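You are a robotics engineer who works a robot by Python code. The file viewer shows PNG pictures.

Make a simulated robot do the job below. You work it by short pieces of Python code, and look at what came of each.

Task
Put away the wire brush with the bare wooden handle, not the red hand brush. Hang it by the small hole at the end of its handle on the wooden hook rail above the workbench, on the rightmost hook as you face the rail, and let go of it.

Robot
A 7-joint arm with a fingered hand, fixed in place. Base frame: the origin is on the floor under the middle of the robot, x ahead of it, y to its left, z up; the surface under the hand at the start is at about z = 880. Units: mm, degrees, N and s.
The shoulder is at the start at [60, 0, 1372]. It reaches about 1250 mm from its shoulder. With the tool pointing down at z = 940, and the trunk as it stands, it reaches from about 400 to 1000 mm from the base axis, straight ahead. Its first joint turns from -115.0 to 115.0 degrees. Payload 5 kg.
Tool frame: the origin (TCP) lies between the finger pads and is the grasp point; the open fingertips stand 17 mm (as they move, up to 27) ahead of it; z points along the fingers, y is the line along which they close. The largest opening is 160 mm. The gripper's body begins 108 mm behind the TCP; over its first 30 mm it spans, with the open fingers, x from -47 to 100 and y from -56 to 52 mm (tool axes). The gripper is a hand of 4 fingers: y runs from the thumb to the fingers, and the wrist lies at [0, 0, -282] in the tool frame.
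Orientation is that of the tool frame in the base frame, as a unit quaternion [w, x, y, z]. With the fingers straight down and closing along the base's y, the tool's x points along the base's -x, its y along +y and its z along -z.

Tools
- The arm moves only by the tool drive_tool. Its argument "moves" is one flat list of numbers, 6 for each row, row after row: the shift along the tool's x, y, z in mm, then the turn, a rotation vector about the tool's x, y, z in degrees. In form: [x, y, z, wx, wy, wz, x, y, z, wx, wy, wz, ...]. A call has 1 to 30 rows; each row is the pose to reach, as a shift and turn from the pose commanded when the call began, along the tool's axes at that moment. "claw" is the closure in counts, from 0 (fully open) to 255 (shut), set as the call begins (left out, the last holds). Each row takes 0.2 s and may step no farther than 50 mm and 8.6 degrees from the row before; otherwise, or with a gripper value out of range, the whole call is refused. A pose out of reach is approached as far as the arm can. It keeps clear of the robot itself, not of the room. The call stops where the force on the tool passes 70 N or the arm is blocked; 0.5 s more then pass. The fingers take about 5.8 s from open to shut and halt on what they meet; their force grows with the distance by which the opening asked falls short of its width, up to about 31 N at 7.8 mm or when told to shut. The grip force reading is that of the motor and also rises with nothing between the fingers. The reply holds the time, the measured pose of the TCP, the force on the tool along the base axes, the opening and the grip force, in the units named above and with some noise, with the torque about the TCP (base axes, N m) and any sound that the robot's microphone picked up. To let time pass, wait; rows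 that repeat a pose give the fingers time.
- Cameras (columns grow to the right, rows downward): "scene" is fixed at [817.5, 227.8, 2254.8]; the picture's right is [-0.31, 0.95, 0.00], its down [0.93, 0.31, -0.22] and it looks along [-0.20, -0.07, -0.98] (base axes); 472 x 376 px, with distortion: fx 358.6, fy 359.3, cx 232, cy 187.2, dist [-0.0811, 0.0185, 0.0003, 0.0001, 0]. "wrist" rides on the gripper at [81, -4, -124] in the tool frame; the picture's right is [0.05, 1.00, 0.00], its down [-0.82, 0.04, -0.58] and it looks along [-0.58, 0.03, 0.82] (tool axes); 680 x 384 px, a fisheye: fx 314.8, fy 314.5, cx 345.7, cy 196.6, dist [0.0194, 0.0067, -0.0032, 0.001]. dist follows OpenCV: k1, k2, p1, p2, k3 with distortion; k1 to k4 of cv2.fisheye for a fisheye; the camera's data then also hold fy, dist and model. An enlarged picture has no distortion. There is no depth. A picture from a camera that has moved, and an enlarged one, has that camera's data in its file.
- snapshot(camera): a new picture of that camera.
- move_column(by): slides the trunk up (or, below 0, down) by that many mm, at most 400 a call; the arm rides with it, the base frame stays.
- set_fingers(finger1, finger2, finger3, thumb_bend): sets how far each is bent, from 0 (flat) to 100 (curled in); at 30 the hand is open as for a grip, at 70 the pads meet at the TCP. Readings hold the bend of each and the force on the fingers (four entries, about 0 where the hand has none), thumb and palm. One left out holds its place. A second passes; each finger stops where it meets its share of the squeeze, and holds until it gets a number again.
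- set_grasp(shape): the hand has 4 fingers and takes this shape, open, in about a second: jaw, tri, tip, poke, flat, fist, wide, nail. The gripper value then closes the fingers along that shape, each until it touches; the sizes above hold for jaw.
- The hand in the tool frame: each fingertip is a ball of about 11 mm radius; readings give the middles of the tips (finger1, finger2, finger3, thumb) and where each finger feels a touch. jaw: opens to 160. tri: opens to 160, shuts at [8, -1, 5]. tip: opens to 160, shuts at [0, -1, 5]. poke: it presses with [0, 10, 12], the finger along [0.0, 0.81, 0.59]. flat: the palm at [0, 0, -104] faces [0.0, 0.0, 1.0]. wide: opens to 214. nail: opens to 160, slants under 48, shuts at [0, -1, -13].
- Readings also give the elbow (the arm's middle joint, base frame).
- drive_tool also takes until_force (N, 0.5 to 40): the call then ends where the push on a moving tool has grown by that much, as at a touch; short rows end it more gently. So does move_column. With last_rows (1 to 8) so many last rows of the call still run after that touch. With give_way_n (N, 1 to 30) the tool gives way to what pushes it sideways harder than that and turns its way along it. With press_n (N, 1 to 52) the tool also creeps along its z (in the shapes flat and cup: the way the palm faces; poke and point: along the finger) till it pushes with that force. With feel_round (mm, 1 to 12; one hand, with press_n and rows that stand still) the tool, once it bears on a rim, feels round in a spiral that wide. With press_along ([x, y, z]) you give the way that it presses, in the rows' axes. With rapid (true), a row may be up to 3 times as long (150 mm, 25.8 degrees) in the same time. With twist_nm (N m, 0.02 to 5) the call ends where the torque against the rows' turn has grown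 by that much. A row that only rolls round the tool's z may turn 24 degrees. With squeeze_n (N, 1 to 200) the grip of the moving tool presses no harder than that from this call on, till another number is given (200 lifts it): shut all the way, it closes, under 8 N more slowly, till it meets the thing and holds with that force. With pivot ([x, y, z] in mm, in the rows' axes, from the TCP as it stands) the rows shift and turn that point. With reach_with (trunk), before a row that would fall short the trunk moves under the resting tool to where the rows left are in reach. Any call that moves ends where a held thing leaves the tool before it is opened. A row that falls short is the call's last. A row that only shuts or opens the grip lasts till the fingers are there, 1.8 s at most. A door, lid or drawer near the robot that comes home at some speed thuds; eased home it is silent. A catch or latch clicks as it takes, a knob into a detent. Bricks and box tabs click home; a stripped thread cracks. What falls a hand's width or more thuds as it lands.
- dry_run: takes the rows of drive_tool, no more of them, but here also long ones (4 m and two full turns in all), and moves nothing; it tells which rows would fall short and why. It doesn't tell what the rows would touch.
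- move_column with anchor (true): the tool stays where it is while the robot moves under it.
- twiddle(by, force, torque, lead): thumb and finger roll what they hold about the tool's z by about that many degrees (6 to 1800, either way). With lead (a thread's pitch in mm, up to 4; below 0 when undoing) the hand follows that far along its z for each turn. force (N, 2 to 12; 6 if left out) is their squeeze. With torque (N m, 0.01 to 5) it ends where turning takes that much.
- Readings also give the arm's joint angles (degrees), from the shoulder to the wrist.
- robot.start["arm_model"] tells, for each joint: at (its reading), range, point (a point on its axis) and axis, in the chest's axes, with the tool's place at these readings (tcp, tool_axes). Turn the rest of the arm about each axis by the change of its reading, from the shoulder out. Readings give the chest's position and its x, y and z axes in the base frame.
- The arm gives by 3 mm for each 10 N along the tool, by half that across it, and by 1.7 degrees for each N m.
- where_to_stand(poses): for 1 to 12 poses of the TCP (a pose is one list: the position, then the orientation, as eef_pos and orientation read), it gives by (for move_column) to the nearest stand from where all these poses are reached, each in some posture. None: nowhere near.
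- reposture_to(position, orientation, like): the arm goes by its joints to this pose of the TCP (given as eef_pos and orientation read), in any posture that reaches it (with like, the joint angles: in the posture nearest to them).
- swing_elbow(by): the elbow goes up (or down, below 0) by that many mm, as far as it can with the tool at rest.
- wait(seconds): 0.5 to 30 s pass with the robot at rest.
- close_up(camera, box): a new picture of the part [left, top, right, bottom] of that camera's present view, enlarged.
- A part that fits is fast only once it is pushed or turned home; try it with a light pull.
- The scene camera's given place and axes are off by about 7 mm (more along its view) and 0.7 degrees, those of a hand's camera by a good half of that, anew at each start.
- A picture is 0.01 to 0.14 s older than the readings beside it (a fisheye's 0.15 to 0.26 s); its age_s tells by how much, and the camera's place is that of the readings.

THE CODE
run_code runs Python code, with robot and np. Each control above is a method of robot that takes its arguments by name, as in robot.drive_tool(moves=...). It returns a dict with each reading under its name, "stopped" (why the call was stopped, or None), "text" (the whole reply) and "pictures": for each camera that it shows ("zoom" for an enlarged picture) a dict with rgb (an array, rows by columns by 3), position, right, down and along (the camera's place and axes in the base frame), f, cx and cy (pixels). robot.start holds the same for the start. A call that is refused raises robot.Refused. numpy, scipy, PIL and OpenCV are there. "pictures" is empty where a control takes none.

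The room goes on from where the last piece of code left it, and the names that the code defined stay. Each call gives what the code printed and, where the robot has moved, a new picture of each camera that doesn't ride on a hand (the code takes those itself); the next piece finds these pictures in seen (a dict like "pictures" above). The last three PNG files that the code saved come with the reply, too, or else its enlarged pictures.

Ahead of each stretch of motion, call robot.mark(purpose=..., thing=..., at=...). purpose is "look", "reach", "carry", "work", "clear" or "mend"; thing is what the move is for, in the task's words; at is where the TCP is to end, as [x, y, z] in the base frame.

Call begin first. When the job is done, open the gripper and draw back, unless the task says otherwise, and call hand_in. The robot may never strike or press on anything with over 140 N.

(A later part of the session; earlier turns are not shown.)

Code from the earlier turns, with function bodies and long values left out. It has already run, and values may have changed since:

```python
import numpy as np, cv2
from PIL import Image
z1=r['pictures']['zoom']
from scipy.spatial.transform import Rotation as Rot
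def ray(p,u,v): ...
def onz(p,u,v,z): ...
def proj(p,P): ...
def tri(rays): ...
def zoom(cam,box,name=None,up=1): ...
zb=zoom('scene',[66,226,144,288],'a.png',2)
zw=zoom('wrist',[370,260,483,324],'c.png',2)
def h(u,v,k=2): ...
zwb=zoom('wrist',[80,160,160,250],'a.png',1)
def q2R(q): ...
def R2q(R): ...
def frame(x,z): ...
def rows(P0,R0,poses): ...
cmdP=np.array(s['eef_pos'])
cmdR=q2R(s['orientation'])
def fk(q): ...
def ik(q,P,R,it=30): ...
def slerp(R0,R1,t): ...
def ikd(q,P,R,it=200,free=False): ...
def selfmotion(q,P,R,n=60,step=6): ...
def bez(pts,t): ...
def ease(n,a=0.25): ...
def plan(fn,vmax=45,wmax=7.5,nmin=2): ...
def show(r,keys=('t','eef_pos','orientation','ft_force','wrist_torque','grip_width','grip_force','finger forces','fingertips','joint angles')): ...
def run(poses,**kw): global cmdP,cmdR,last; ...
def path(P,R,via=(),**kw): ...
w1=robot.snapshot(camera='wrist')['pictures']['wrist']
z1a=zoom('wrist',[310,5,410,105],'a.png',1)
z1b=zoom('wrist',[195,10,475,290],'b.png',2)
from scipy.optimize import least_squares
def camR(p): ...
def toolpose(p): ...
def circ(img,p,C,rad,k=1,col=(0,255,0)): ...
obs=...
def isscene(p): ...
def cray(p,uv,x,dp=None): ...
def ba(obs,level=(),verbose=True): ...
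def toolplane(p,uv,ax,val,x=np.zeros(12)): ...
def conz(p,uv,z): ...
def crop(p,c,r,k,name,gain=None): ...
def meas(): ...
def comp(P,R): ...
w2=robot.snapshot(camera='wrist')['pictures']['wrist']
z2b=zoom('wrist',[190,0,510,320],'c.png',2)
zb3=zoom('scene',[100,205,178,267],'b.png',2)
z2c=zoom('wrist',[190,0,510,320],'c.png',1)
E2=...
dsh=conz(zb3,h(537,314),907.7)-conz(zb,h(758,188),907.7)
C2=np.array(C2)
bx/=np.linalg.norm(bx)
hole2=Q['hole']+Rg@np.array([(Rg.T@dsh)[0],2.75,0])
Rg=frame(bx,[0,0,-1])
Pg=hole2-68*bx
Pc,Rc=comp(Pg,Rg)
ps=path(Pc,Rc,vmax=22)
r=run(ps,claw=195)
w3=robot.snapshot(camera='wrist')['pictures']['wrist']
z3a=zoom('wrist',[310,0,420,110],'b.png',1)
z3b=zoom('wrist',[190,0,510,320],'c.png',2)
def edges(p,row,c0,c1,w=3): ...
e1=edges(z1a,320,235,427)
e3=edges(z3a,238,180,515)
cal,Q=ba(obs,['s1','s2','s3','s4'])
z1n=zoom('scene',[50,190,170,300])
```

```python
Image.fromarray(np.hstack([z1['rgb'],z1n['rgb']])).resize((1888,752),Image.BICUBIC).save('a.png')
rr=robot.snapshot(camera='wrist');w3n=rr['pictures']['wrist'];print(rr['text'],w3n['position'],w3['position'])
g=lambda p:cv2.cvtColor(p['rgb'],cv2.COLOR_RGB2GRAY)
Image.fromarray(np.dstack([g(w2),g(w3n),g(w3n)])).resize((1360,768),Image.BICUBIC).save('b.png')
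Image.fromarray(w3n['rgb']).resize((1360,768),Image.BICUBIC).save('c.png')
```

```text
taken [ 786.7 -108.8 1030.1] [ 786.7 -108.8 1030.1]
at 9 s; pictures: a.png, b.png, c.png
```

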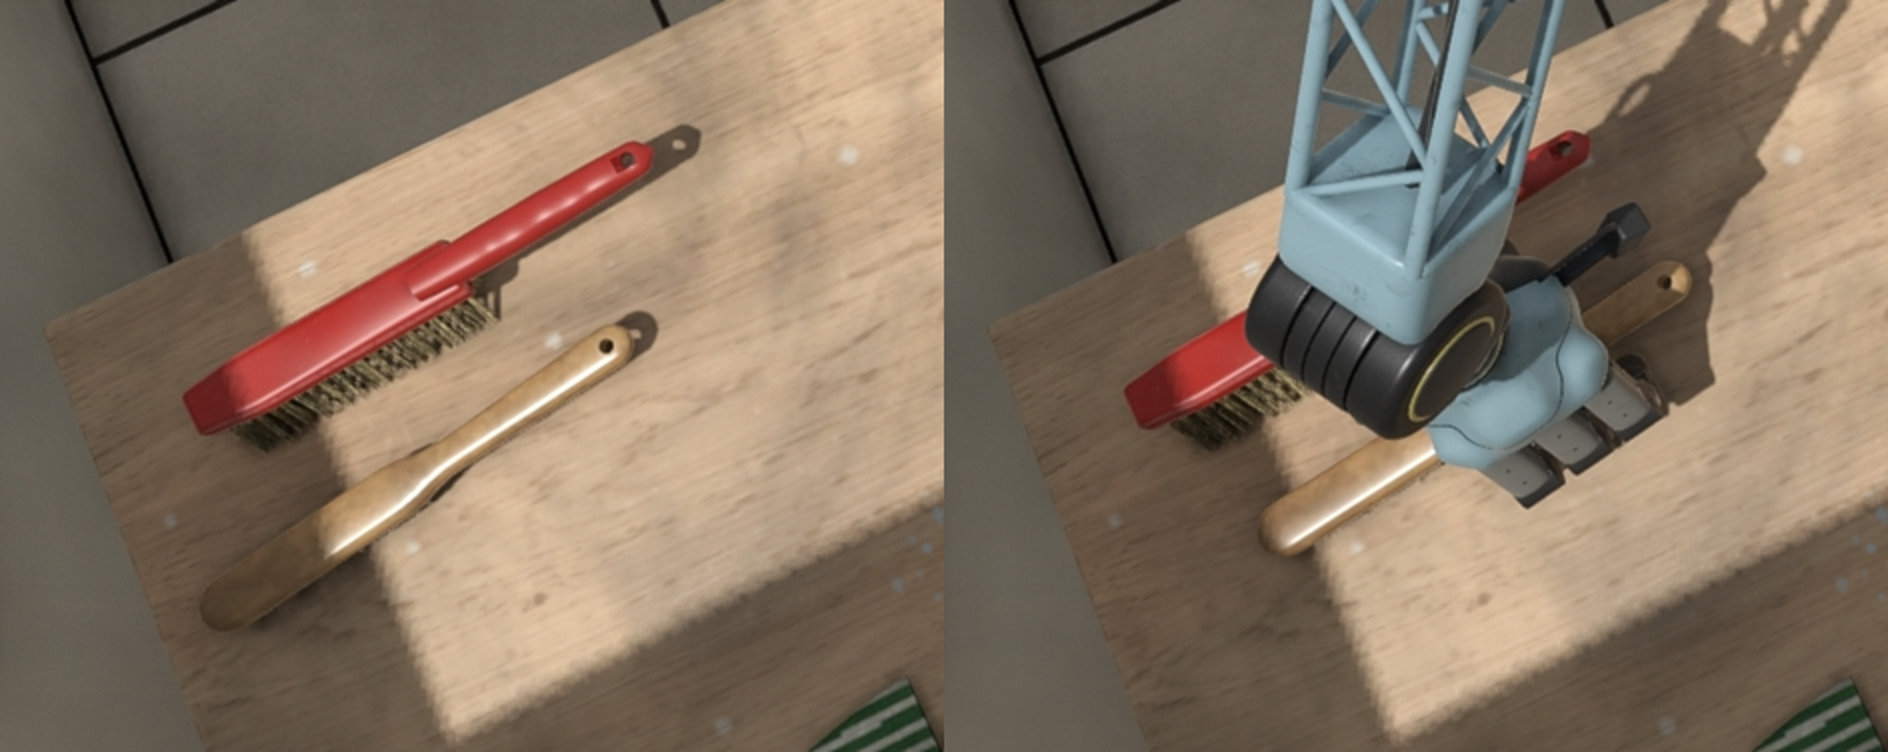

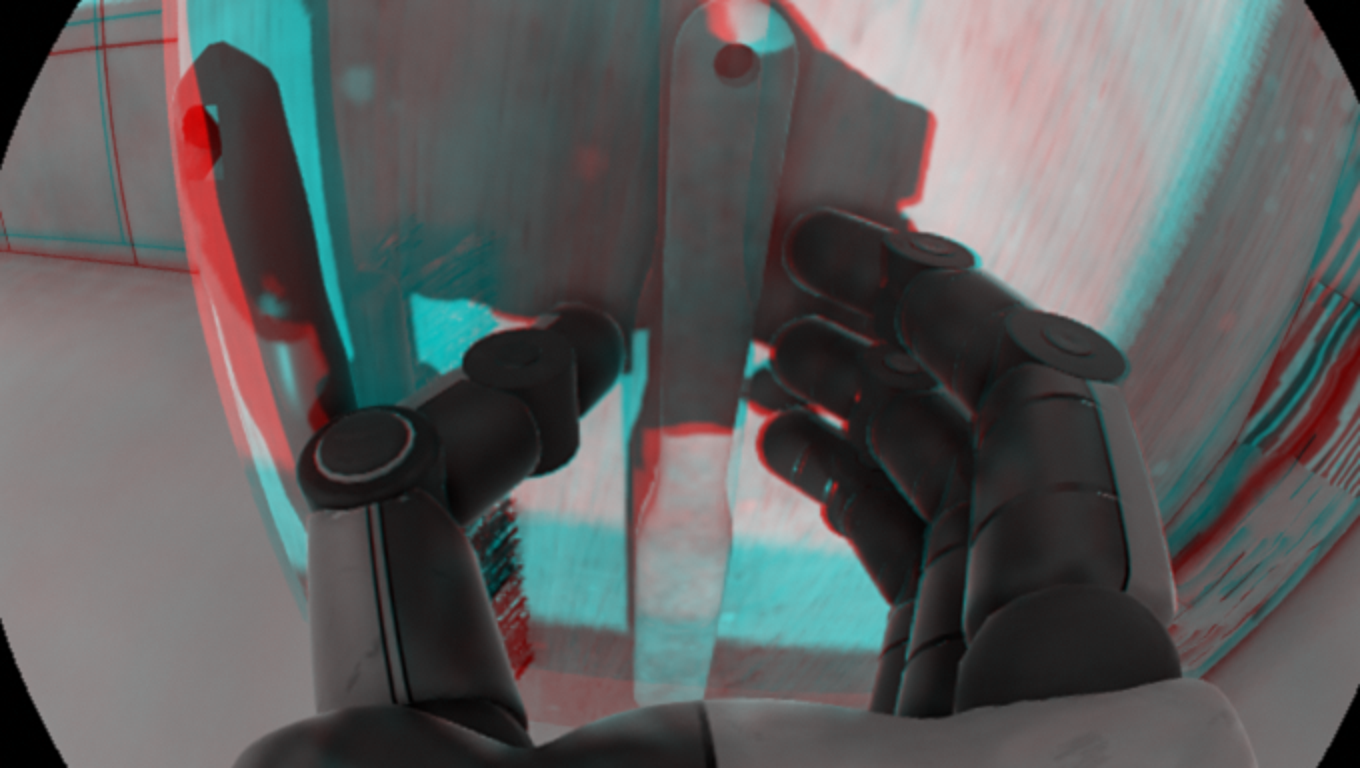

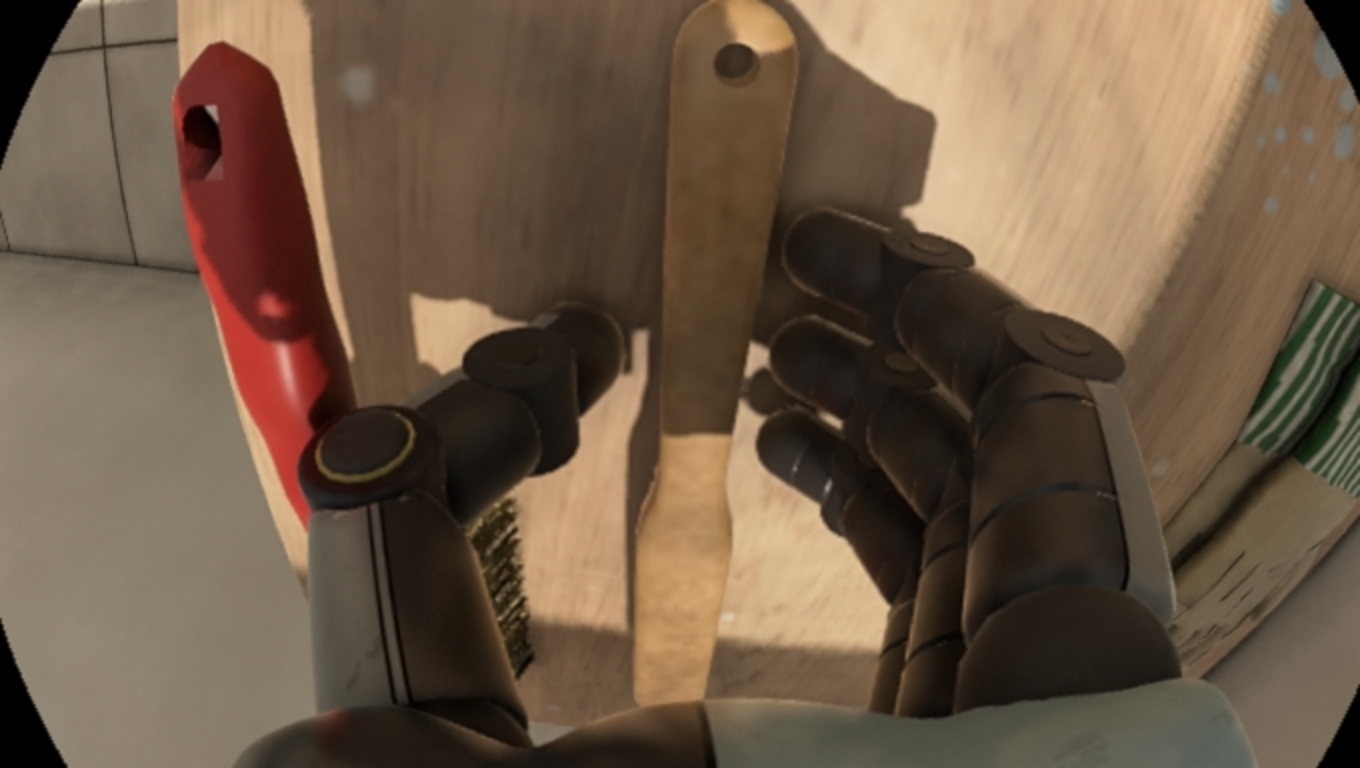

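```python
del obs['hole2']
cal,Q=ba(obs,['s1','s2','s3','s4'])
P3,R3=toolpose(z3a)
print('scene hole step2',R3.T@(conz(zb3,h(537,314),907.7)-P3),'now',R3.T@(conz(z1n,h(721,283),907.7)-P3),'wrist',R3.T@(conz(z3a,(352,239),907.7)-P3))
zb4=zoom('scene',[100,205,178,267],'b.png',2)
for a,b in [((626,250),(856,260)),((613,600),(790,609)),((610,800),(753,807)),((606,960),(722,966)),((557,1330),(696,1337))]:
    A=conz(z3b,h(*a),901);B=conz(z3b,h(*b),901);print(R3.T@((A+B)/2-P3),np.linalg.norm(A-B).round(1))
print('finger inner',toolplane(z3b,h(789,800),0,0,cal),'thumb inner',toolplane(z3b,h(545,785),0,0,cal))
print('step1 finger inner',toolplane(z1b,h(1021,865),0,0,cal),'thumb inner',toolplane(z1b,h(472,845),0,0,cal))
print('step2 finger inner',toolplane(z2b,h(800,800),0,0,cal),'thumb inner',toolplane(z2b,h(550,790),0,0,cal))
```

```text
cost 20.079280637675524 cal [  0.37  -0.41  -1.11  -0.24   0.25  -0.03   0.09   0.42 -11.73   0.41
   0.17   0.27] 
sd [2.13 2.1  2.23 0.12 0.16 0.15 4.48 4.29 3.59 0.2  0.22 0.24]
hole [ 852.81 -155.67  907.47] [2.18 2.13 2.71]
s1 [ 860.61 -196.23  868.25] [2.14 2.16 2.48]
s2 [ 866.58 -345.95  868.28] [2.14 2.34 2.48]
s3 [ 990.64 -226.77  868.31] [2.31 2.34 2.48]
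s4 [1020.15 -359.74  868.25] [2.4  2.52 2.48]
tip [ 652.24  562.47 1321.41] [3.51 2.55 3.32]
base [ 704.31  614.74 1308.78] [3.75 2.81 3.37]
screw [ 735.19  585.48 1282.57] [3.72 2.69 3.4 ]
cornBot [ 750.06  573.88 1258.73] [3.72 2.66 3.47]
cornTop [ 749.84  573.97 1346.76] [3.68 2.66 3.05]
cornTopWall [ 761.09  585.27 1346.45] [3.72 2.71 3.07]
scene hole step2 [69.83 -1.63 -1.56] now [71.27  4.62 -1.59] wrist [70.24  4.95 -1.59]
[69.68  5.27  5.11] 24.7
[30.34  4.08  5.33] 22.8
[0.05 3.52 5.5 ] 20.8
[-30.49   2.72   5.67] 18.8
[-138.16    0.64    6.26] 30.7
finger inner [ 0.   19.46  7.87] thumb inner [  0.   -16.57   9.08]
step1 finger inner [ 0.   35.08  7.81] thumb inner [  0.   -32.73   6.85]
step2 finger inner [ 0.   21.1   8.01] thumb inner [  0.   -15.73   7.74]
at 9 s; pictures: b.png
```

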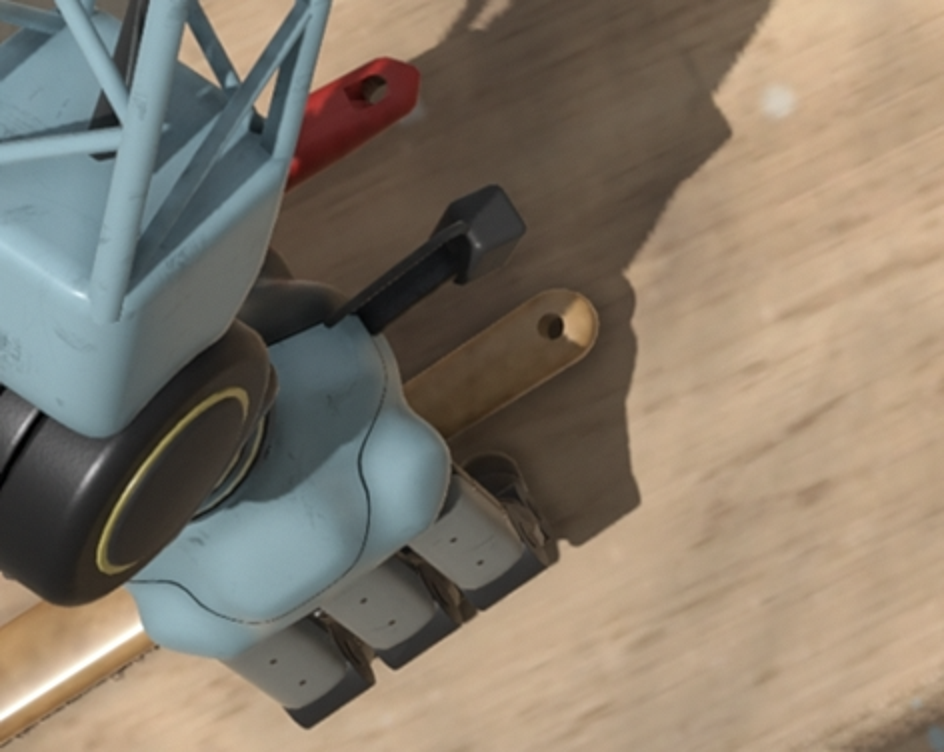

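```python
def cproj(p,Pw,x=None):
    x=cal if x is None else x
    Pw=np.atleast_2d(Pw)
    if isscene(p):
        o=np.array(p['position']);return proj(p,o+Rot.from_rotvec(np.radians(x[9:12])).inv().apply(Pw-o-x[6:9]))
    P,R=toolpose(p);o=np.array(p['position'])
    v=(Pw-o-R@x[0:3])@R;v=Rot.from_rotvec(np.radians(x[3:6])).inv().apply(v)@R.T
    return proj(p,o+v)
def ortho(p,c,ex,ey,W,H,res):
    u,v=np.meshgrid((np.arange(W)-W/2)*res,(np.arange(H)-H/3)*res)
    Pw=c+u.reshape(-1,1)*ex+v.reshape(-1,1)*ey;q=cproj(p,Pw).astype(np.float32)
    a=cv2.remap(p['rgb'],q[:,0].reshape(H,W),q[:,1].reshape(H,W),cv2.INTER_CUBIC)
    return np.clip((a/255.)**0.7*330-40,0,255).astype(np.uint8)
A=ortho(z1a,conz(z1a,(332,312),901),Rg[:,1],-Rg[:,0],700,1000,0.05)
B=ortho(z3a,conz(z3a,(347,225),901),Rg[:,1],-Rg[:,0],700,1000,0.05)
for im in (A,B):
    for x in (350-240,350+240): im[::6,x]=[0,255,0]
Image.fromarray(np.hstack([A,B])).save('a.png')
print(tri([cray(zb4,h(552,326),cal),cray(z3a,(352,239),cal)]))
```

```text
(array([ 800.  , -108.03,  909.38]), [0.79, 0.79])
at 9 s; pictures: a.png
```

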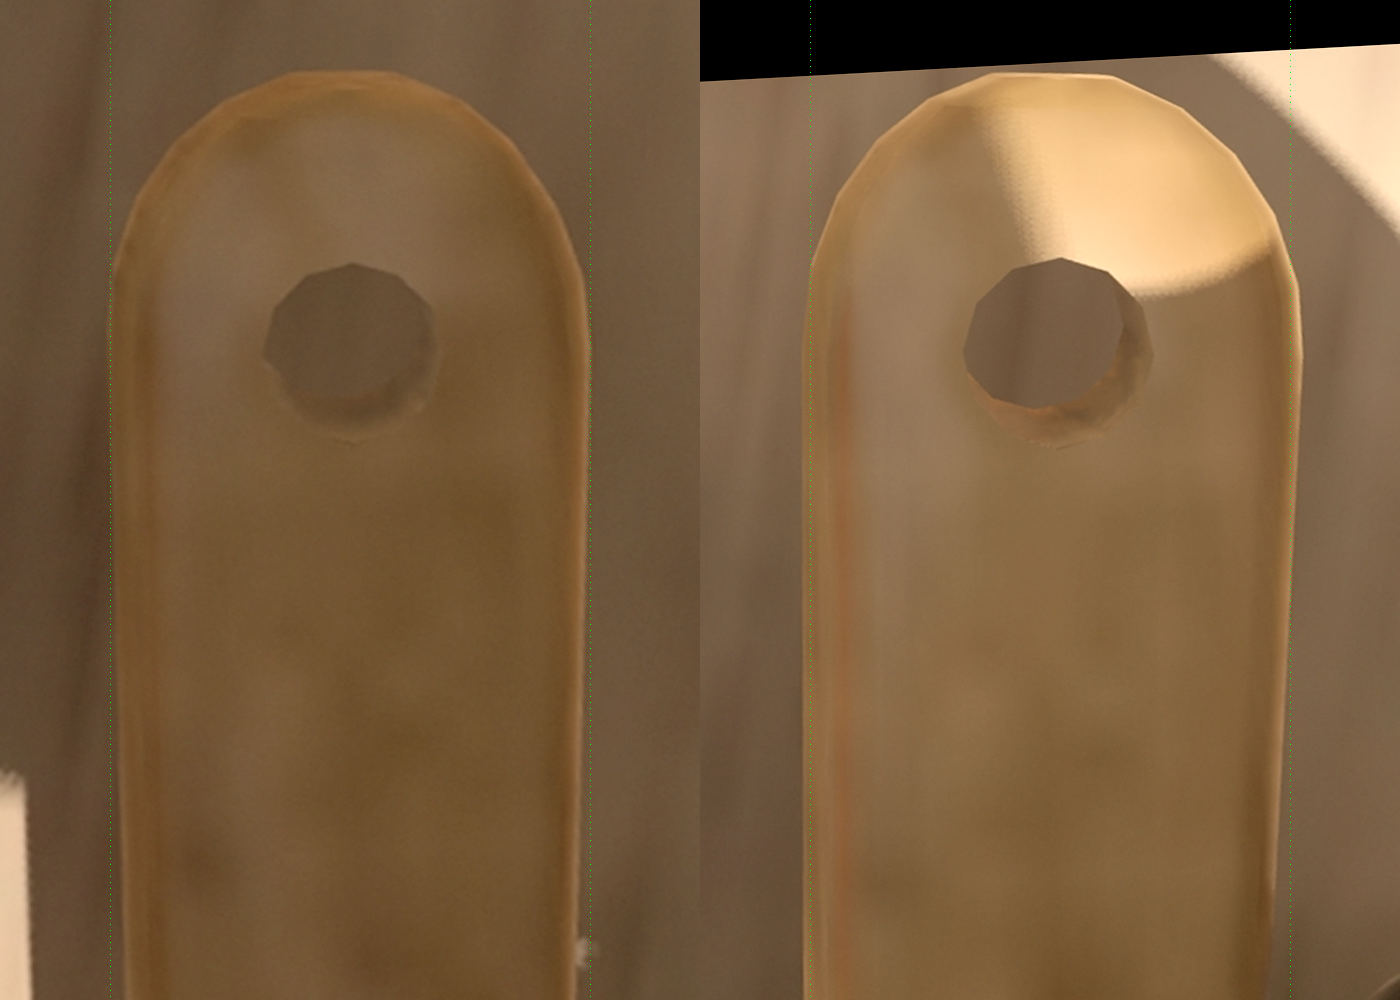

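```python
print(w1['age_s'],w2['age_s'],w3['age_s'],z3a['age_s'])
r=robot.wait(seconds=0.5);show(r);r4=r
w4=robot.snapshot(camera='wrist')['pictures']['wrist']
z4a=zoom('wrist',[310,0,420,110]);z4b=zoom('wrist',[190,0,510,320])
Image.fromarray(np.dstack([g(z3b),g(z4b),g(z4b)])).resize((1360,1360),Image.BICUBIC).save('a.png')
zb5=zoom('scene',[100,205,178,267])
Image.fromarray(np.dstack([g(zb4),g(zb5),g(zb5)])).resize((944,752),Image.BICUBIC).save('b.png')
print(z4a['position'],z3a['position'],z4a['along'],z3a['along'])
```

```text
0.236 0.255 0.232 0.232
t: 9.1
eef_pos: [854.1, -154.7, 906.1]
orientation: [0.001, 0.315, 0.949, -0.003]
ft_force: [1.0, 0.1, 0.3]
mean force: [-0.04, 0.33, -0.12]
wrist_torque: [-0.01, 0.0, -0.01]
grip_width: 37.6
grip_force: 0.1
shape: jaw
bend: [61.0, 61.0, 61.0, 61.0]
finger forces: [0.1, 0.0, 0.0, 0.1, 0.1, 0.1]
fingertips: [[30.3, 29.3, 5.7], [-0.3, 28.5, 6.4], [-30.1, 28.5, 6.0], [0.2, -30.7, 3.5]]
joint angles: [8.4, 68.6, -4.4, 71.8, 5.8, 39.8, -67.7]
elbow: [537.0, -74.8, 1513.2]
trunk travel left (down, up): [-727.0, 263.0]
chest position: [0.1, -0.1, 1372.2]
chest axes: [[1.0, 0.0, -0.0001], [0.0, 1.0, 0.0], [0.0001, 0.0, 1.0]]
[ 787.  -108.9 1030.4] [ 786.7 -108.8 1030.1] [ 0.48 -0.33 -0.81] [ 0.48 -0.33 -0.81]
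at 9 s; pictures: scene, a.png, b.png
```

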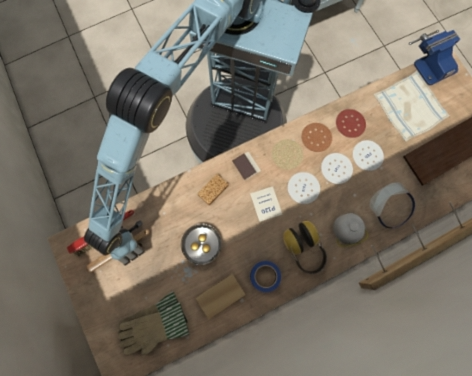

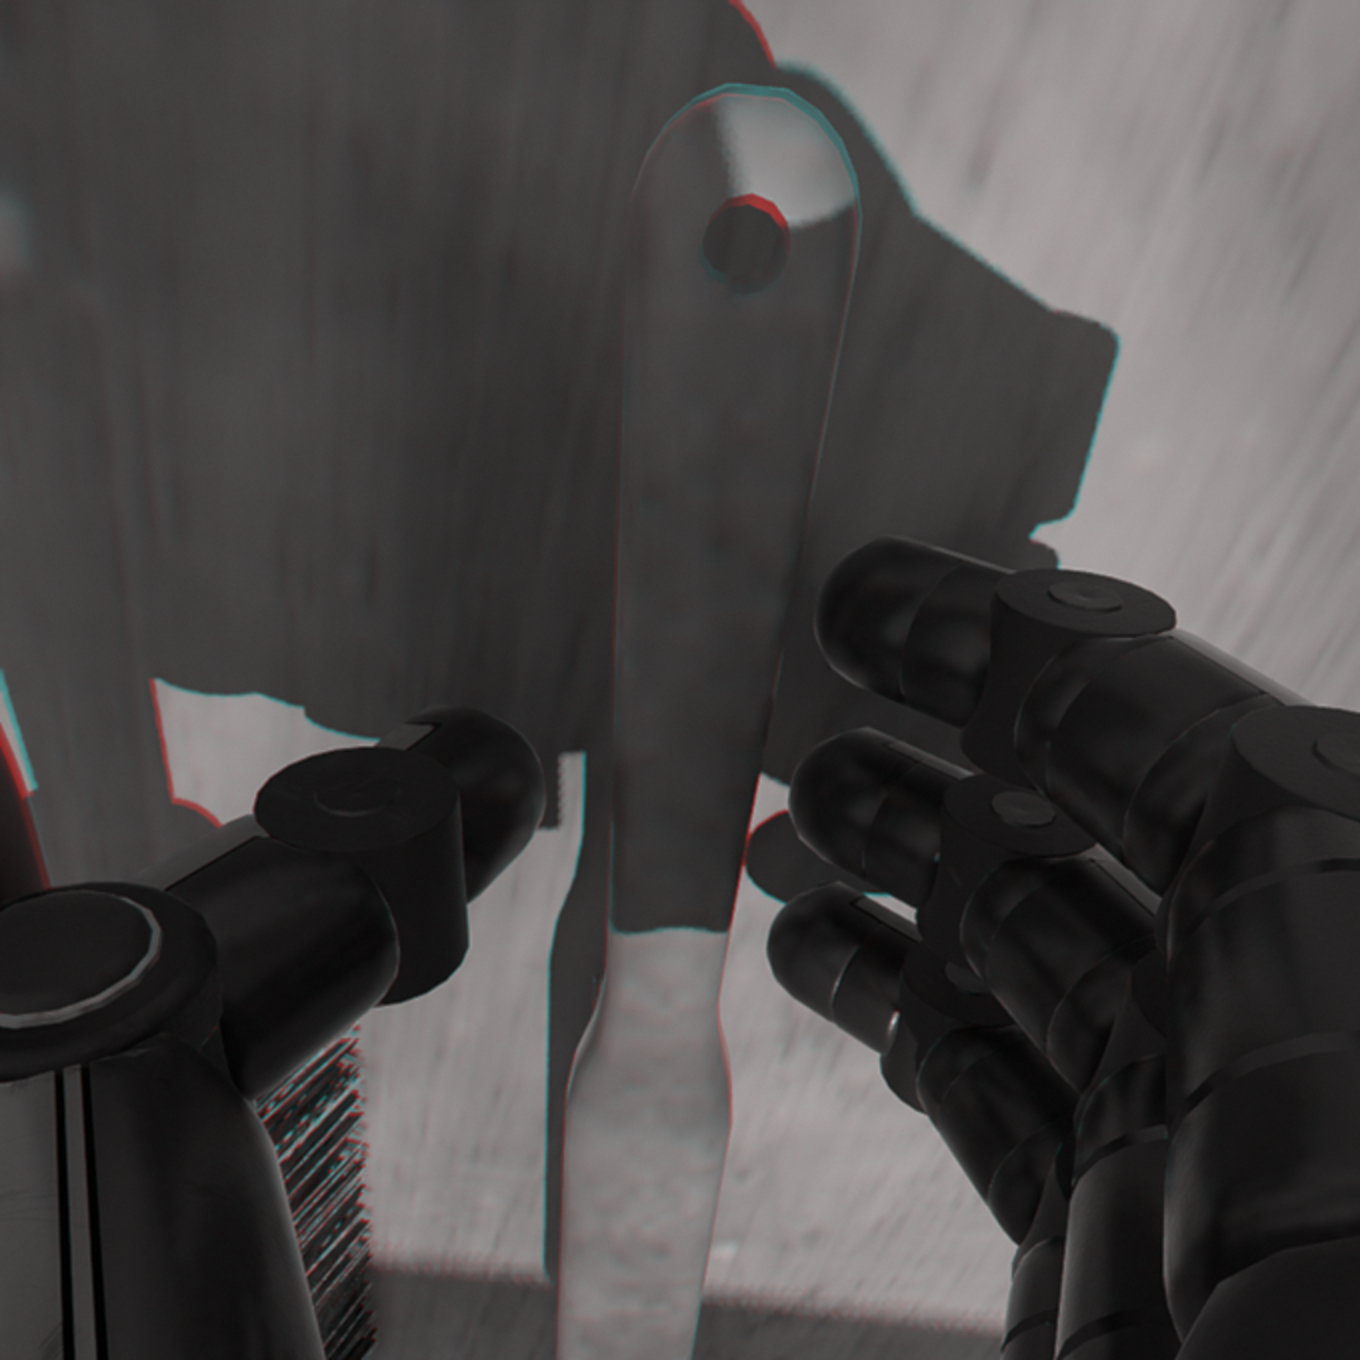

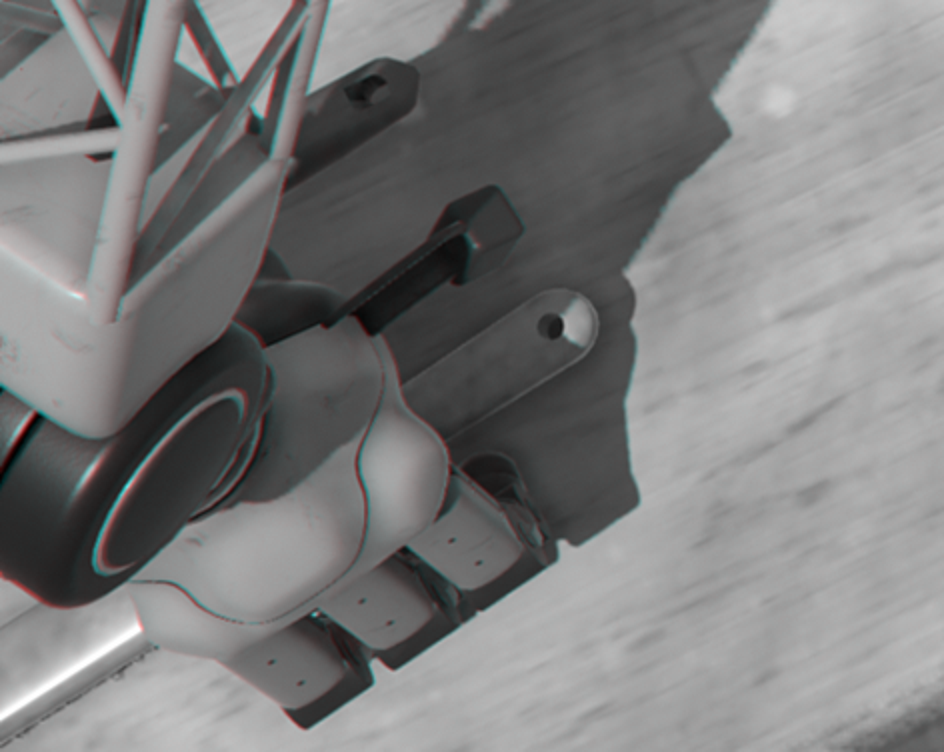

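```python
def sheet(ims,name,k=1):
    H=max(i.shape[0] for i in ims);a=np.hstack([np.pad(i,((0,H-i.shape[0]),(0,0),(0,0))) for i in ims])
    Image.fromarray(a).resize((a.shape[1]*k,a.shape[0]*k),Image.BICUBIC).save(name)
z4c=zoom('wrist',[130,0,230,100]);z4d=zoom('wrist',[570,0,680,120]);z4e=zoom('wrist',[300,250,410,360]);z4f=zoom('wrist',[540,180,650,290])
sheet([z4c['rgb'],z4d['rgb']],'a.png');sheet([z4e['rgb'],z4f['rgb']],'b.png')
zb6=zoom('scene',[120,240,198,302],'c.png',2)
```

```text
at 9 s; pictures: a.png, b.png, c.png
```

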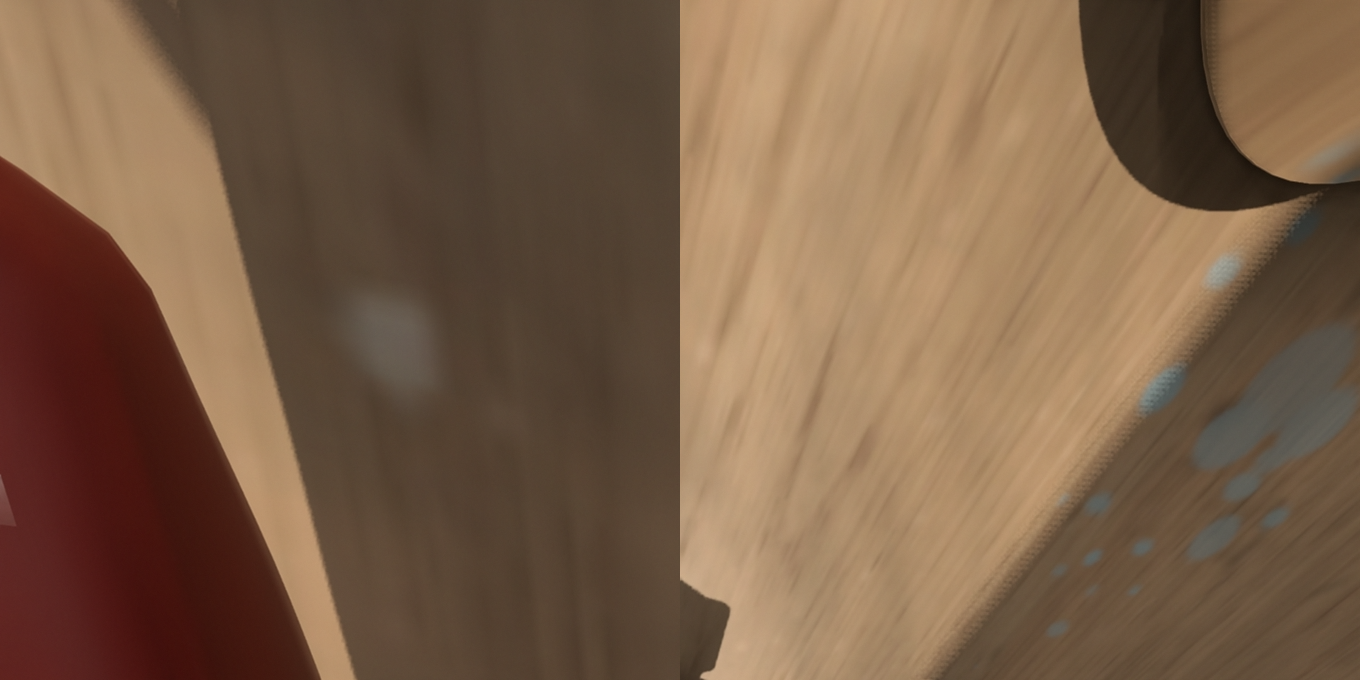

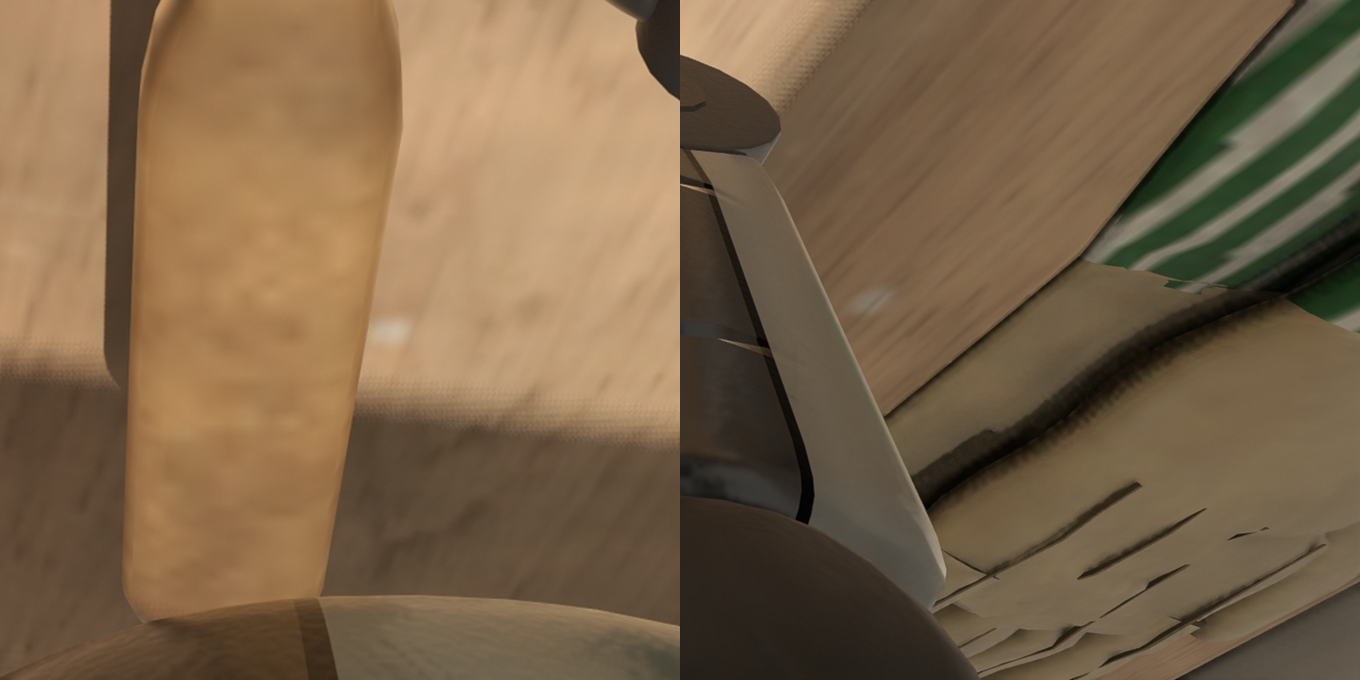

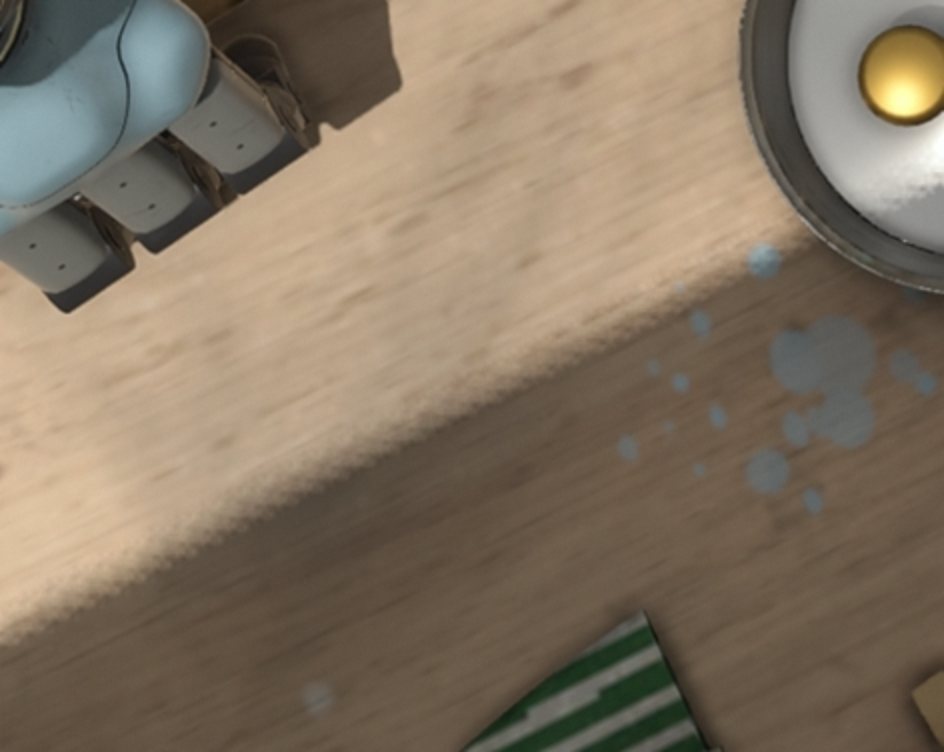

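```python
loose=[np.array(w1['position']),np.array(w2['position']),np.array(w3['position'])]
def ba(obs,level=(),verbose=True):
    keys=list(obs);stands=[]
    def sid(p):
        for i,c in enumerate(stands):
            if np.linalg.norm(c-p['position'])<0.01: return i
        stands.append(np.array(p['position']));return len(stands)-1
    for k in keys:
        for p,uv in obs[k]:
            if not isscene(p): sid(p)
    ns=len(stands)
    SD=np.array([[5,5,5,.3,.3,.3] if any(np.linalg.norm(c-l)<0.01 for l in loose) else [.3,.3,.3,.07,.07,.07] for c in stands])
    X0=np.r_[np.zeros(12+6*ns),np.concatenate([tri([ray(p,*uv) for p,uv in obs[k]])[0] for k in keys])]
    pre=[[(ray(p,*uv),None if isscene(p) else (toolpose(p)[1],sid(p))) for p,uv in obs[k]] for k in keys]
    def res(X):
        o=[X[0:3]/2.3,X[3:6]/0.3,X[6:9]/[5,5,9],X[9:12]/0.5]
        D=X[12:12+6*ns].reshape(-1,6);o.append((D/SD).ravel())
        Q=X[12+6*ns:].reshape(-1,3)
        Rw=Rot.from_rotvec(np.radians(X[3:6])).as_matrix();Rsn=Rot.from_rotvec(np.radians(X[9:12])).as_matrix();RD=Rot.from_rotvec(np.radians(D[:,3:])).as_matrix()
        for pr,P in zip(pre,Q):
            for (c,d),w in pr:
                if w is None: c=c+X[6:9];d=Rsn@d
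                else: R,i=w;c=c+R@X[:3]+D[i,:3];d=RD[i]@R@Rw@R.T@d
                v=P-c;L=np.linalg.norm(v)
                o.append((v/L-d)/np.hypot(0.0005,0.2/L))
        if level:
            z=np.array([Q[keys.index(k)][2] for k in level]);o.append((z-z.mean())/0.2)
        return np.concatenate(o)
    so=least_squares(res,X0);X=so.x;sd=np.sqrt(np.diag(np.linalg.inv(so.jac.T@so.jac)))
    Q=dict(zip(keys,X[12+6*ns:].reshape(-1,3)))
    if verbose:
        print('cost',so.cost,'cal',X[:12],'\nsd',sd[:12]);print(np.c_[np.array(stands),X[12:12+6*ns].reshape(-1,6)])
        for k,e in zip(keys,sd[12+6*ns:].reshape(-1,3)): print(k,Q[k],e)
    return X[:12],Q
obs['s3']=obs['s3'][:4]+[(z4e,(391,331))]
obs['s5']=[(zb4,h(778,101)),(z4c,(391,343))]
obs['s6']=[(zb6,h(317,698)),(z4f,(870-680,300)),(w1,h(1099,264)),(w2,h(1227,323))]
obs['s7']=[(zb6,h(628,447)),(z4d,(1058-680,630))]
obs['s8']=[(zb6,h(764,260)),(z4d,(1163-680,389))]
obs['s9']=[(zb6,h(813,501)),(z4d,(1275-680,517))]
LV=['s%d'%i for i in range(1,10)]
cal,Q=ba(obs,LV)
```

```text
cost 5660.111395570944 cal [14.65  0.31  2.13 -1.77 -6.67  4.85 35.93 19.49 35.36 -1.77  1.44  2.43] 
sd [2.08 2.02 2.24 0.1  0.13 0.16 4.31 4.   3.7  0.18 0.19 0.17]
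[[ 344.6   471.8  1584.7    -0.31   -0.21   -0.49    0.11    0.6     0.65]
 [ 821.3  -147.9  1133.6    11.21  -32.25   26.6     1.08    2.88    4.08]
 [ 841.6  -152.4  1029.3    13.91  -41.47   20.43    1.66    1.66    4.61]
 [ 787.   -108.9  1030.4     0.09    0.41    0.28   -0.74   -1.01   -1.38]]
hole [ 868.36 -187.74  932.11] [2.24 2.21 2.56]
s1 [ 877.49 -230.73  889.52] [2.23 2.24 2.38]
s2 [ 883.97 -389.47  888.89] [2.31 2.4  2.38]
s3 [1016.11 -267.93  888.71] [2.48 2.43 2.38]
s4 [1051.51 -414.63  889.73] [2.65 2.63 2.38]
tip [ 656.56  542.03 1364.67] [2.8  2.35 2.62]
base [ 708.16  588.29 1361.55] [2.92 2.49 2.65]
screw [ 739.33  559.16 1338.21] [2.87 2.48 2.67]
cornBot [ 754.11  547.25 1317.34] [2.84 2.48 2.69]
cornTop [ 755.15  548.55 1396.49] [2.88 2.49 2.59]
cornTopWall [ 766.13  558.71 1398.11] [2.91 2.53 2.6 ]
s5 [ 750.48 -170.14  890.09] [2.04 2.08 2.38]
s6 [1052.33  -55.82  889.36] [2.59 2.5  2.39]
s7 [937.11  11.   889.9 ] [2.39 2.37 2.38]
s8 [869.93  27.83 890.08] [2.31 2.29 2.38]
s9 [935.4   64.1  889.58] [2.43 2.42 2.38]
at 9 s; pictures: none, as the robot has not moved
```

```python
for k in LV:
    print(k,[onz(p,*uv,872)[:2].round(1).tolist() for p,uv in obs[k]])
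for p in (z4c,z4d,z4e,z4f,zwb,zw): print(p['f'],p['cx'],p['cy'],p['along'],p['right'])
print(onz(w4,*h(1271,205),872),onz(w4,*h(1160,467),872),onz(w4,*h(357,83),872))
```

```text
s1 [[862.6, -210.2], [862.3, -198.3], [860.3, -198.2], [860.4, -194.6]]
s2 [[868.7, -361.2], [870.3, -348.7], [866.2, -346.3]]
s3 [[994.9, -241.9], [993.4, -228.0], [988.2, -228.3], [986.3, -224.3], [988.8, -224.9]]
s4 [[1022.8, -377.1], [1024.3, -364.1], [1018.4, -360.1], [1015.1, -353.5]]
s5 [[709.0, -86.9], [749.2, -188.6]]
s6 [[1030.0, -40.9], [1019.8, -30.0], [1020.4, -32.9], [1018.1, -33.6]]
s7 [[928.3, 24.9], [923.5, 34.3]]
s8 [[860.5, 46.0], [856.6, 54.7]]
s9 [[925.6, 86.0], [918.9, 92.9]]
1227.5 1166.3 1075.0 [ 0.48 -0.33 -0.81] [ 0.56  0.83 -0.01]
368.2 -109.7 789.4 [ 0.48 -0.33 -0.81] [ 0.56  0.83 -0.01]
1680.0 284.0 -288.4 [ 0.48 -0.33 -0.81] [ 0.56  0.83 -0.01]
909.2 -639.1 171.7 [ 0.48 -0.33 -0.81] [ 0.56  0.83 -0.01]
1525.1 1691.7 285.7 [ 0.58  0.03 -0.82] [-0.05  1.   -0.  ]
1645.5 -128.8 -204.1 [ 0.58  0.03 -0.82] [-0.05  1.   -0.  ]
[923.58  34.   872.  ] [1019.8   -30.65  872.  ] [ 748.74 -189.74  872.  ]
at 9 s; pictures: none, as the robot has not moved
```

```python
del obs['s5'];LV.remove('s5')
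obs['hole4']=[(zb4,h(552,326)),(z4b,h(746,243))]
cal,Q=ba(obs,LV)
P4,R4=toolpose(z4a);print('hole in tool',R4.T@(Q['hole4']-P4),P4)
```

```text
cost 10.444456042354755 cal [  0.08  -0.09  -0.73  -0.33  -0.17   0.19  -0.24   1.47 -11.19   0.35
   0.05   0.19] 
sd [2.12 2.05 2.24 0.11 0.15 0.17 4.32 4.1  3.45 0.19 0.2  0.18]
[[ 344.6   471.8  1584.7    -0.01   -0.01    0.03   -0.01   -0.     -0.02]
 [ 821.3  -147.9  1133.6    -0.05    1.73    1.19    0.09   -0.11    0.02]
 [ 841.6  -152.4  1029.3     0.35   -0.47    3.47    0.02    0.04    0.18]
 [ 787.   -108.9  1030.4     0.01   -0.     -0.03    0.01   -0.02   -0.  ]]
hole [ 854.52 -155.26  910.25] [2.26 2.23 2.56]
s1 [ 862.25 -196.06  870.8 ] [2.26 2.25 2.39]
s2 [ 868.08 -345.41  870.82] [2.3  2.4  2.38]
s3 [ 992.72 -227.08  870.79] [2.49 2.44 2.38]
s4 [1022.24 -360.73  870.87] [2.62 2.61 2.39]
tip [ 654.63  562.07 1323.29] [2.87 2.39 2.78]
base [ 706.75  614.06 1311.3 ] [3.01 2.56 2.83]
screw [ 737.56  584.73 1285.34] [2.97 2.53 2.84]
cornBot [ 752.44  573.09 1261.68] [2.95 2.52 2.88]
cornTop [ 752.03  573.17 1349.38] [2.96 2.54 2.72]
cornTopWall [ 763.27  584.37 1349.18] [2.98 2.57 2.74]
s6 [1026.8   -28.33  870.71] [2.63 2.5  2.39]
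s7 [927.38  36.98 870.88] [2.46 2.38 2.38]
s8 [859.27  57.77 870.84] [2.38 2.3  2.38]
s9 [923.39  97.32 870.79] [2.51 2.45 2.38]
hole4 [ 801.35 -107.98  909.98] [2.16 2.11 4.03]
hole in tool [70.32  5.45 -3.58] [ 854.33 -154.57  906.75]
at 9 s; pictures: none, as the robot has not moved
```

```python
Pc=cmdP+cmdR@np.array([0.8,3.2,-1.8]);Rc=cmdR@Rot.from_rotvec(np.radians([0,0,1.2])).as_matrix()
robot.mark(purpose='reach',thing='wire brush with the bare wooden handle',at=[float(v) for v in Pc])
r=run([(Pc,Rc)]*5,claw=255);show(r);r5=r
w5=robot.snapshot(camera='wrist')['pictures']['wrist']
z5a=zoom('wrist',[310,0,420,110],'b.png');z5b=zoom('wrist',[190,0,510,320],'c.png',2)
z1n=zoom('scene',[50,190,170,300]);sheet([z1['rgb'],z1n['rgb']],'a.png',2)
```

```text
t: 10.6
eef_pos: [855.6, -151.6, 908.1]
orientation: [0.001, 0.323, 0.946, -0.004]
ft_force: [-0.8, -0.1, 0.3]
mean force: [0.2, 0.15, 0.17]
wrist_torque: [-0.04, -0.02, -0.05]
grip_width: 13.2
grip_force: 31.0
shape: jaw
bend: [67.0, 67.0, 67.0, 66.0]
finger forces: [1.4, 1.4, 1.6, 0.0, 4.5, 0.1]
fingertips: [[29.4, 16.2, 5.8], [-0.6, 16.0, 6.1], [-30.2, 16.1, 5.5], [-0.3, -19.4, 3.6]]
touch: [[30.0, 9.9, -1.0], [-0.2, 9.7, -0.2], [-30.4, 8.3, 0.7], [0.5, -9.3, -1.1]]
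joint angles: [8.0, 68.5, -4.7, 71.6, 6.1, 40.0, -66.6]
elbow: [536.5, -71.2, 1514.3]
joints allow a turn about the tool's z of: [270.0, -140.0]
trunk travel left (down, up): [-727.0, 263.0]
chest position: [0.2, -0.1, 1372.1]
chest axes: [[1.0, 0.0, -0.0002], [0.0, 1.0, 0.0], [0.0002, 0.0, 1.0]]
at 11 s; pictures: scene, b.png, c.png, a.png
```

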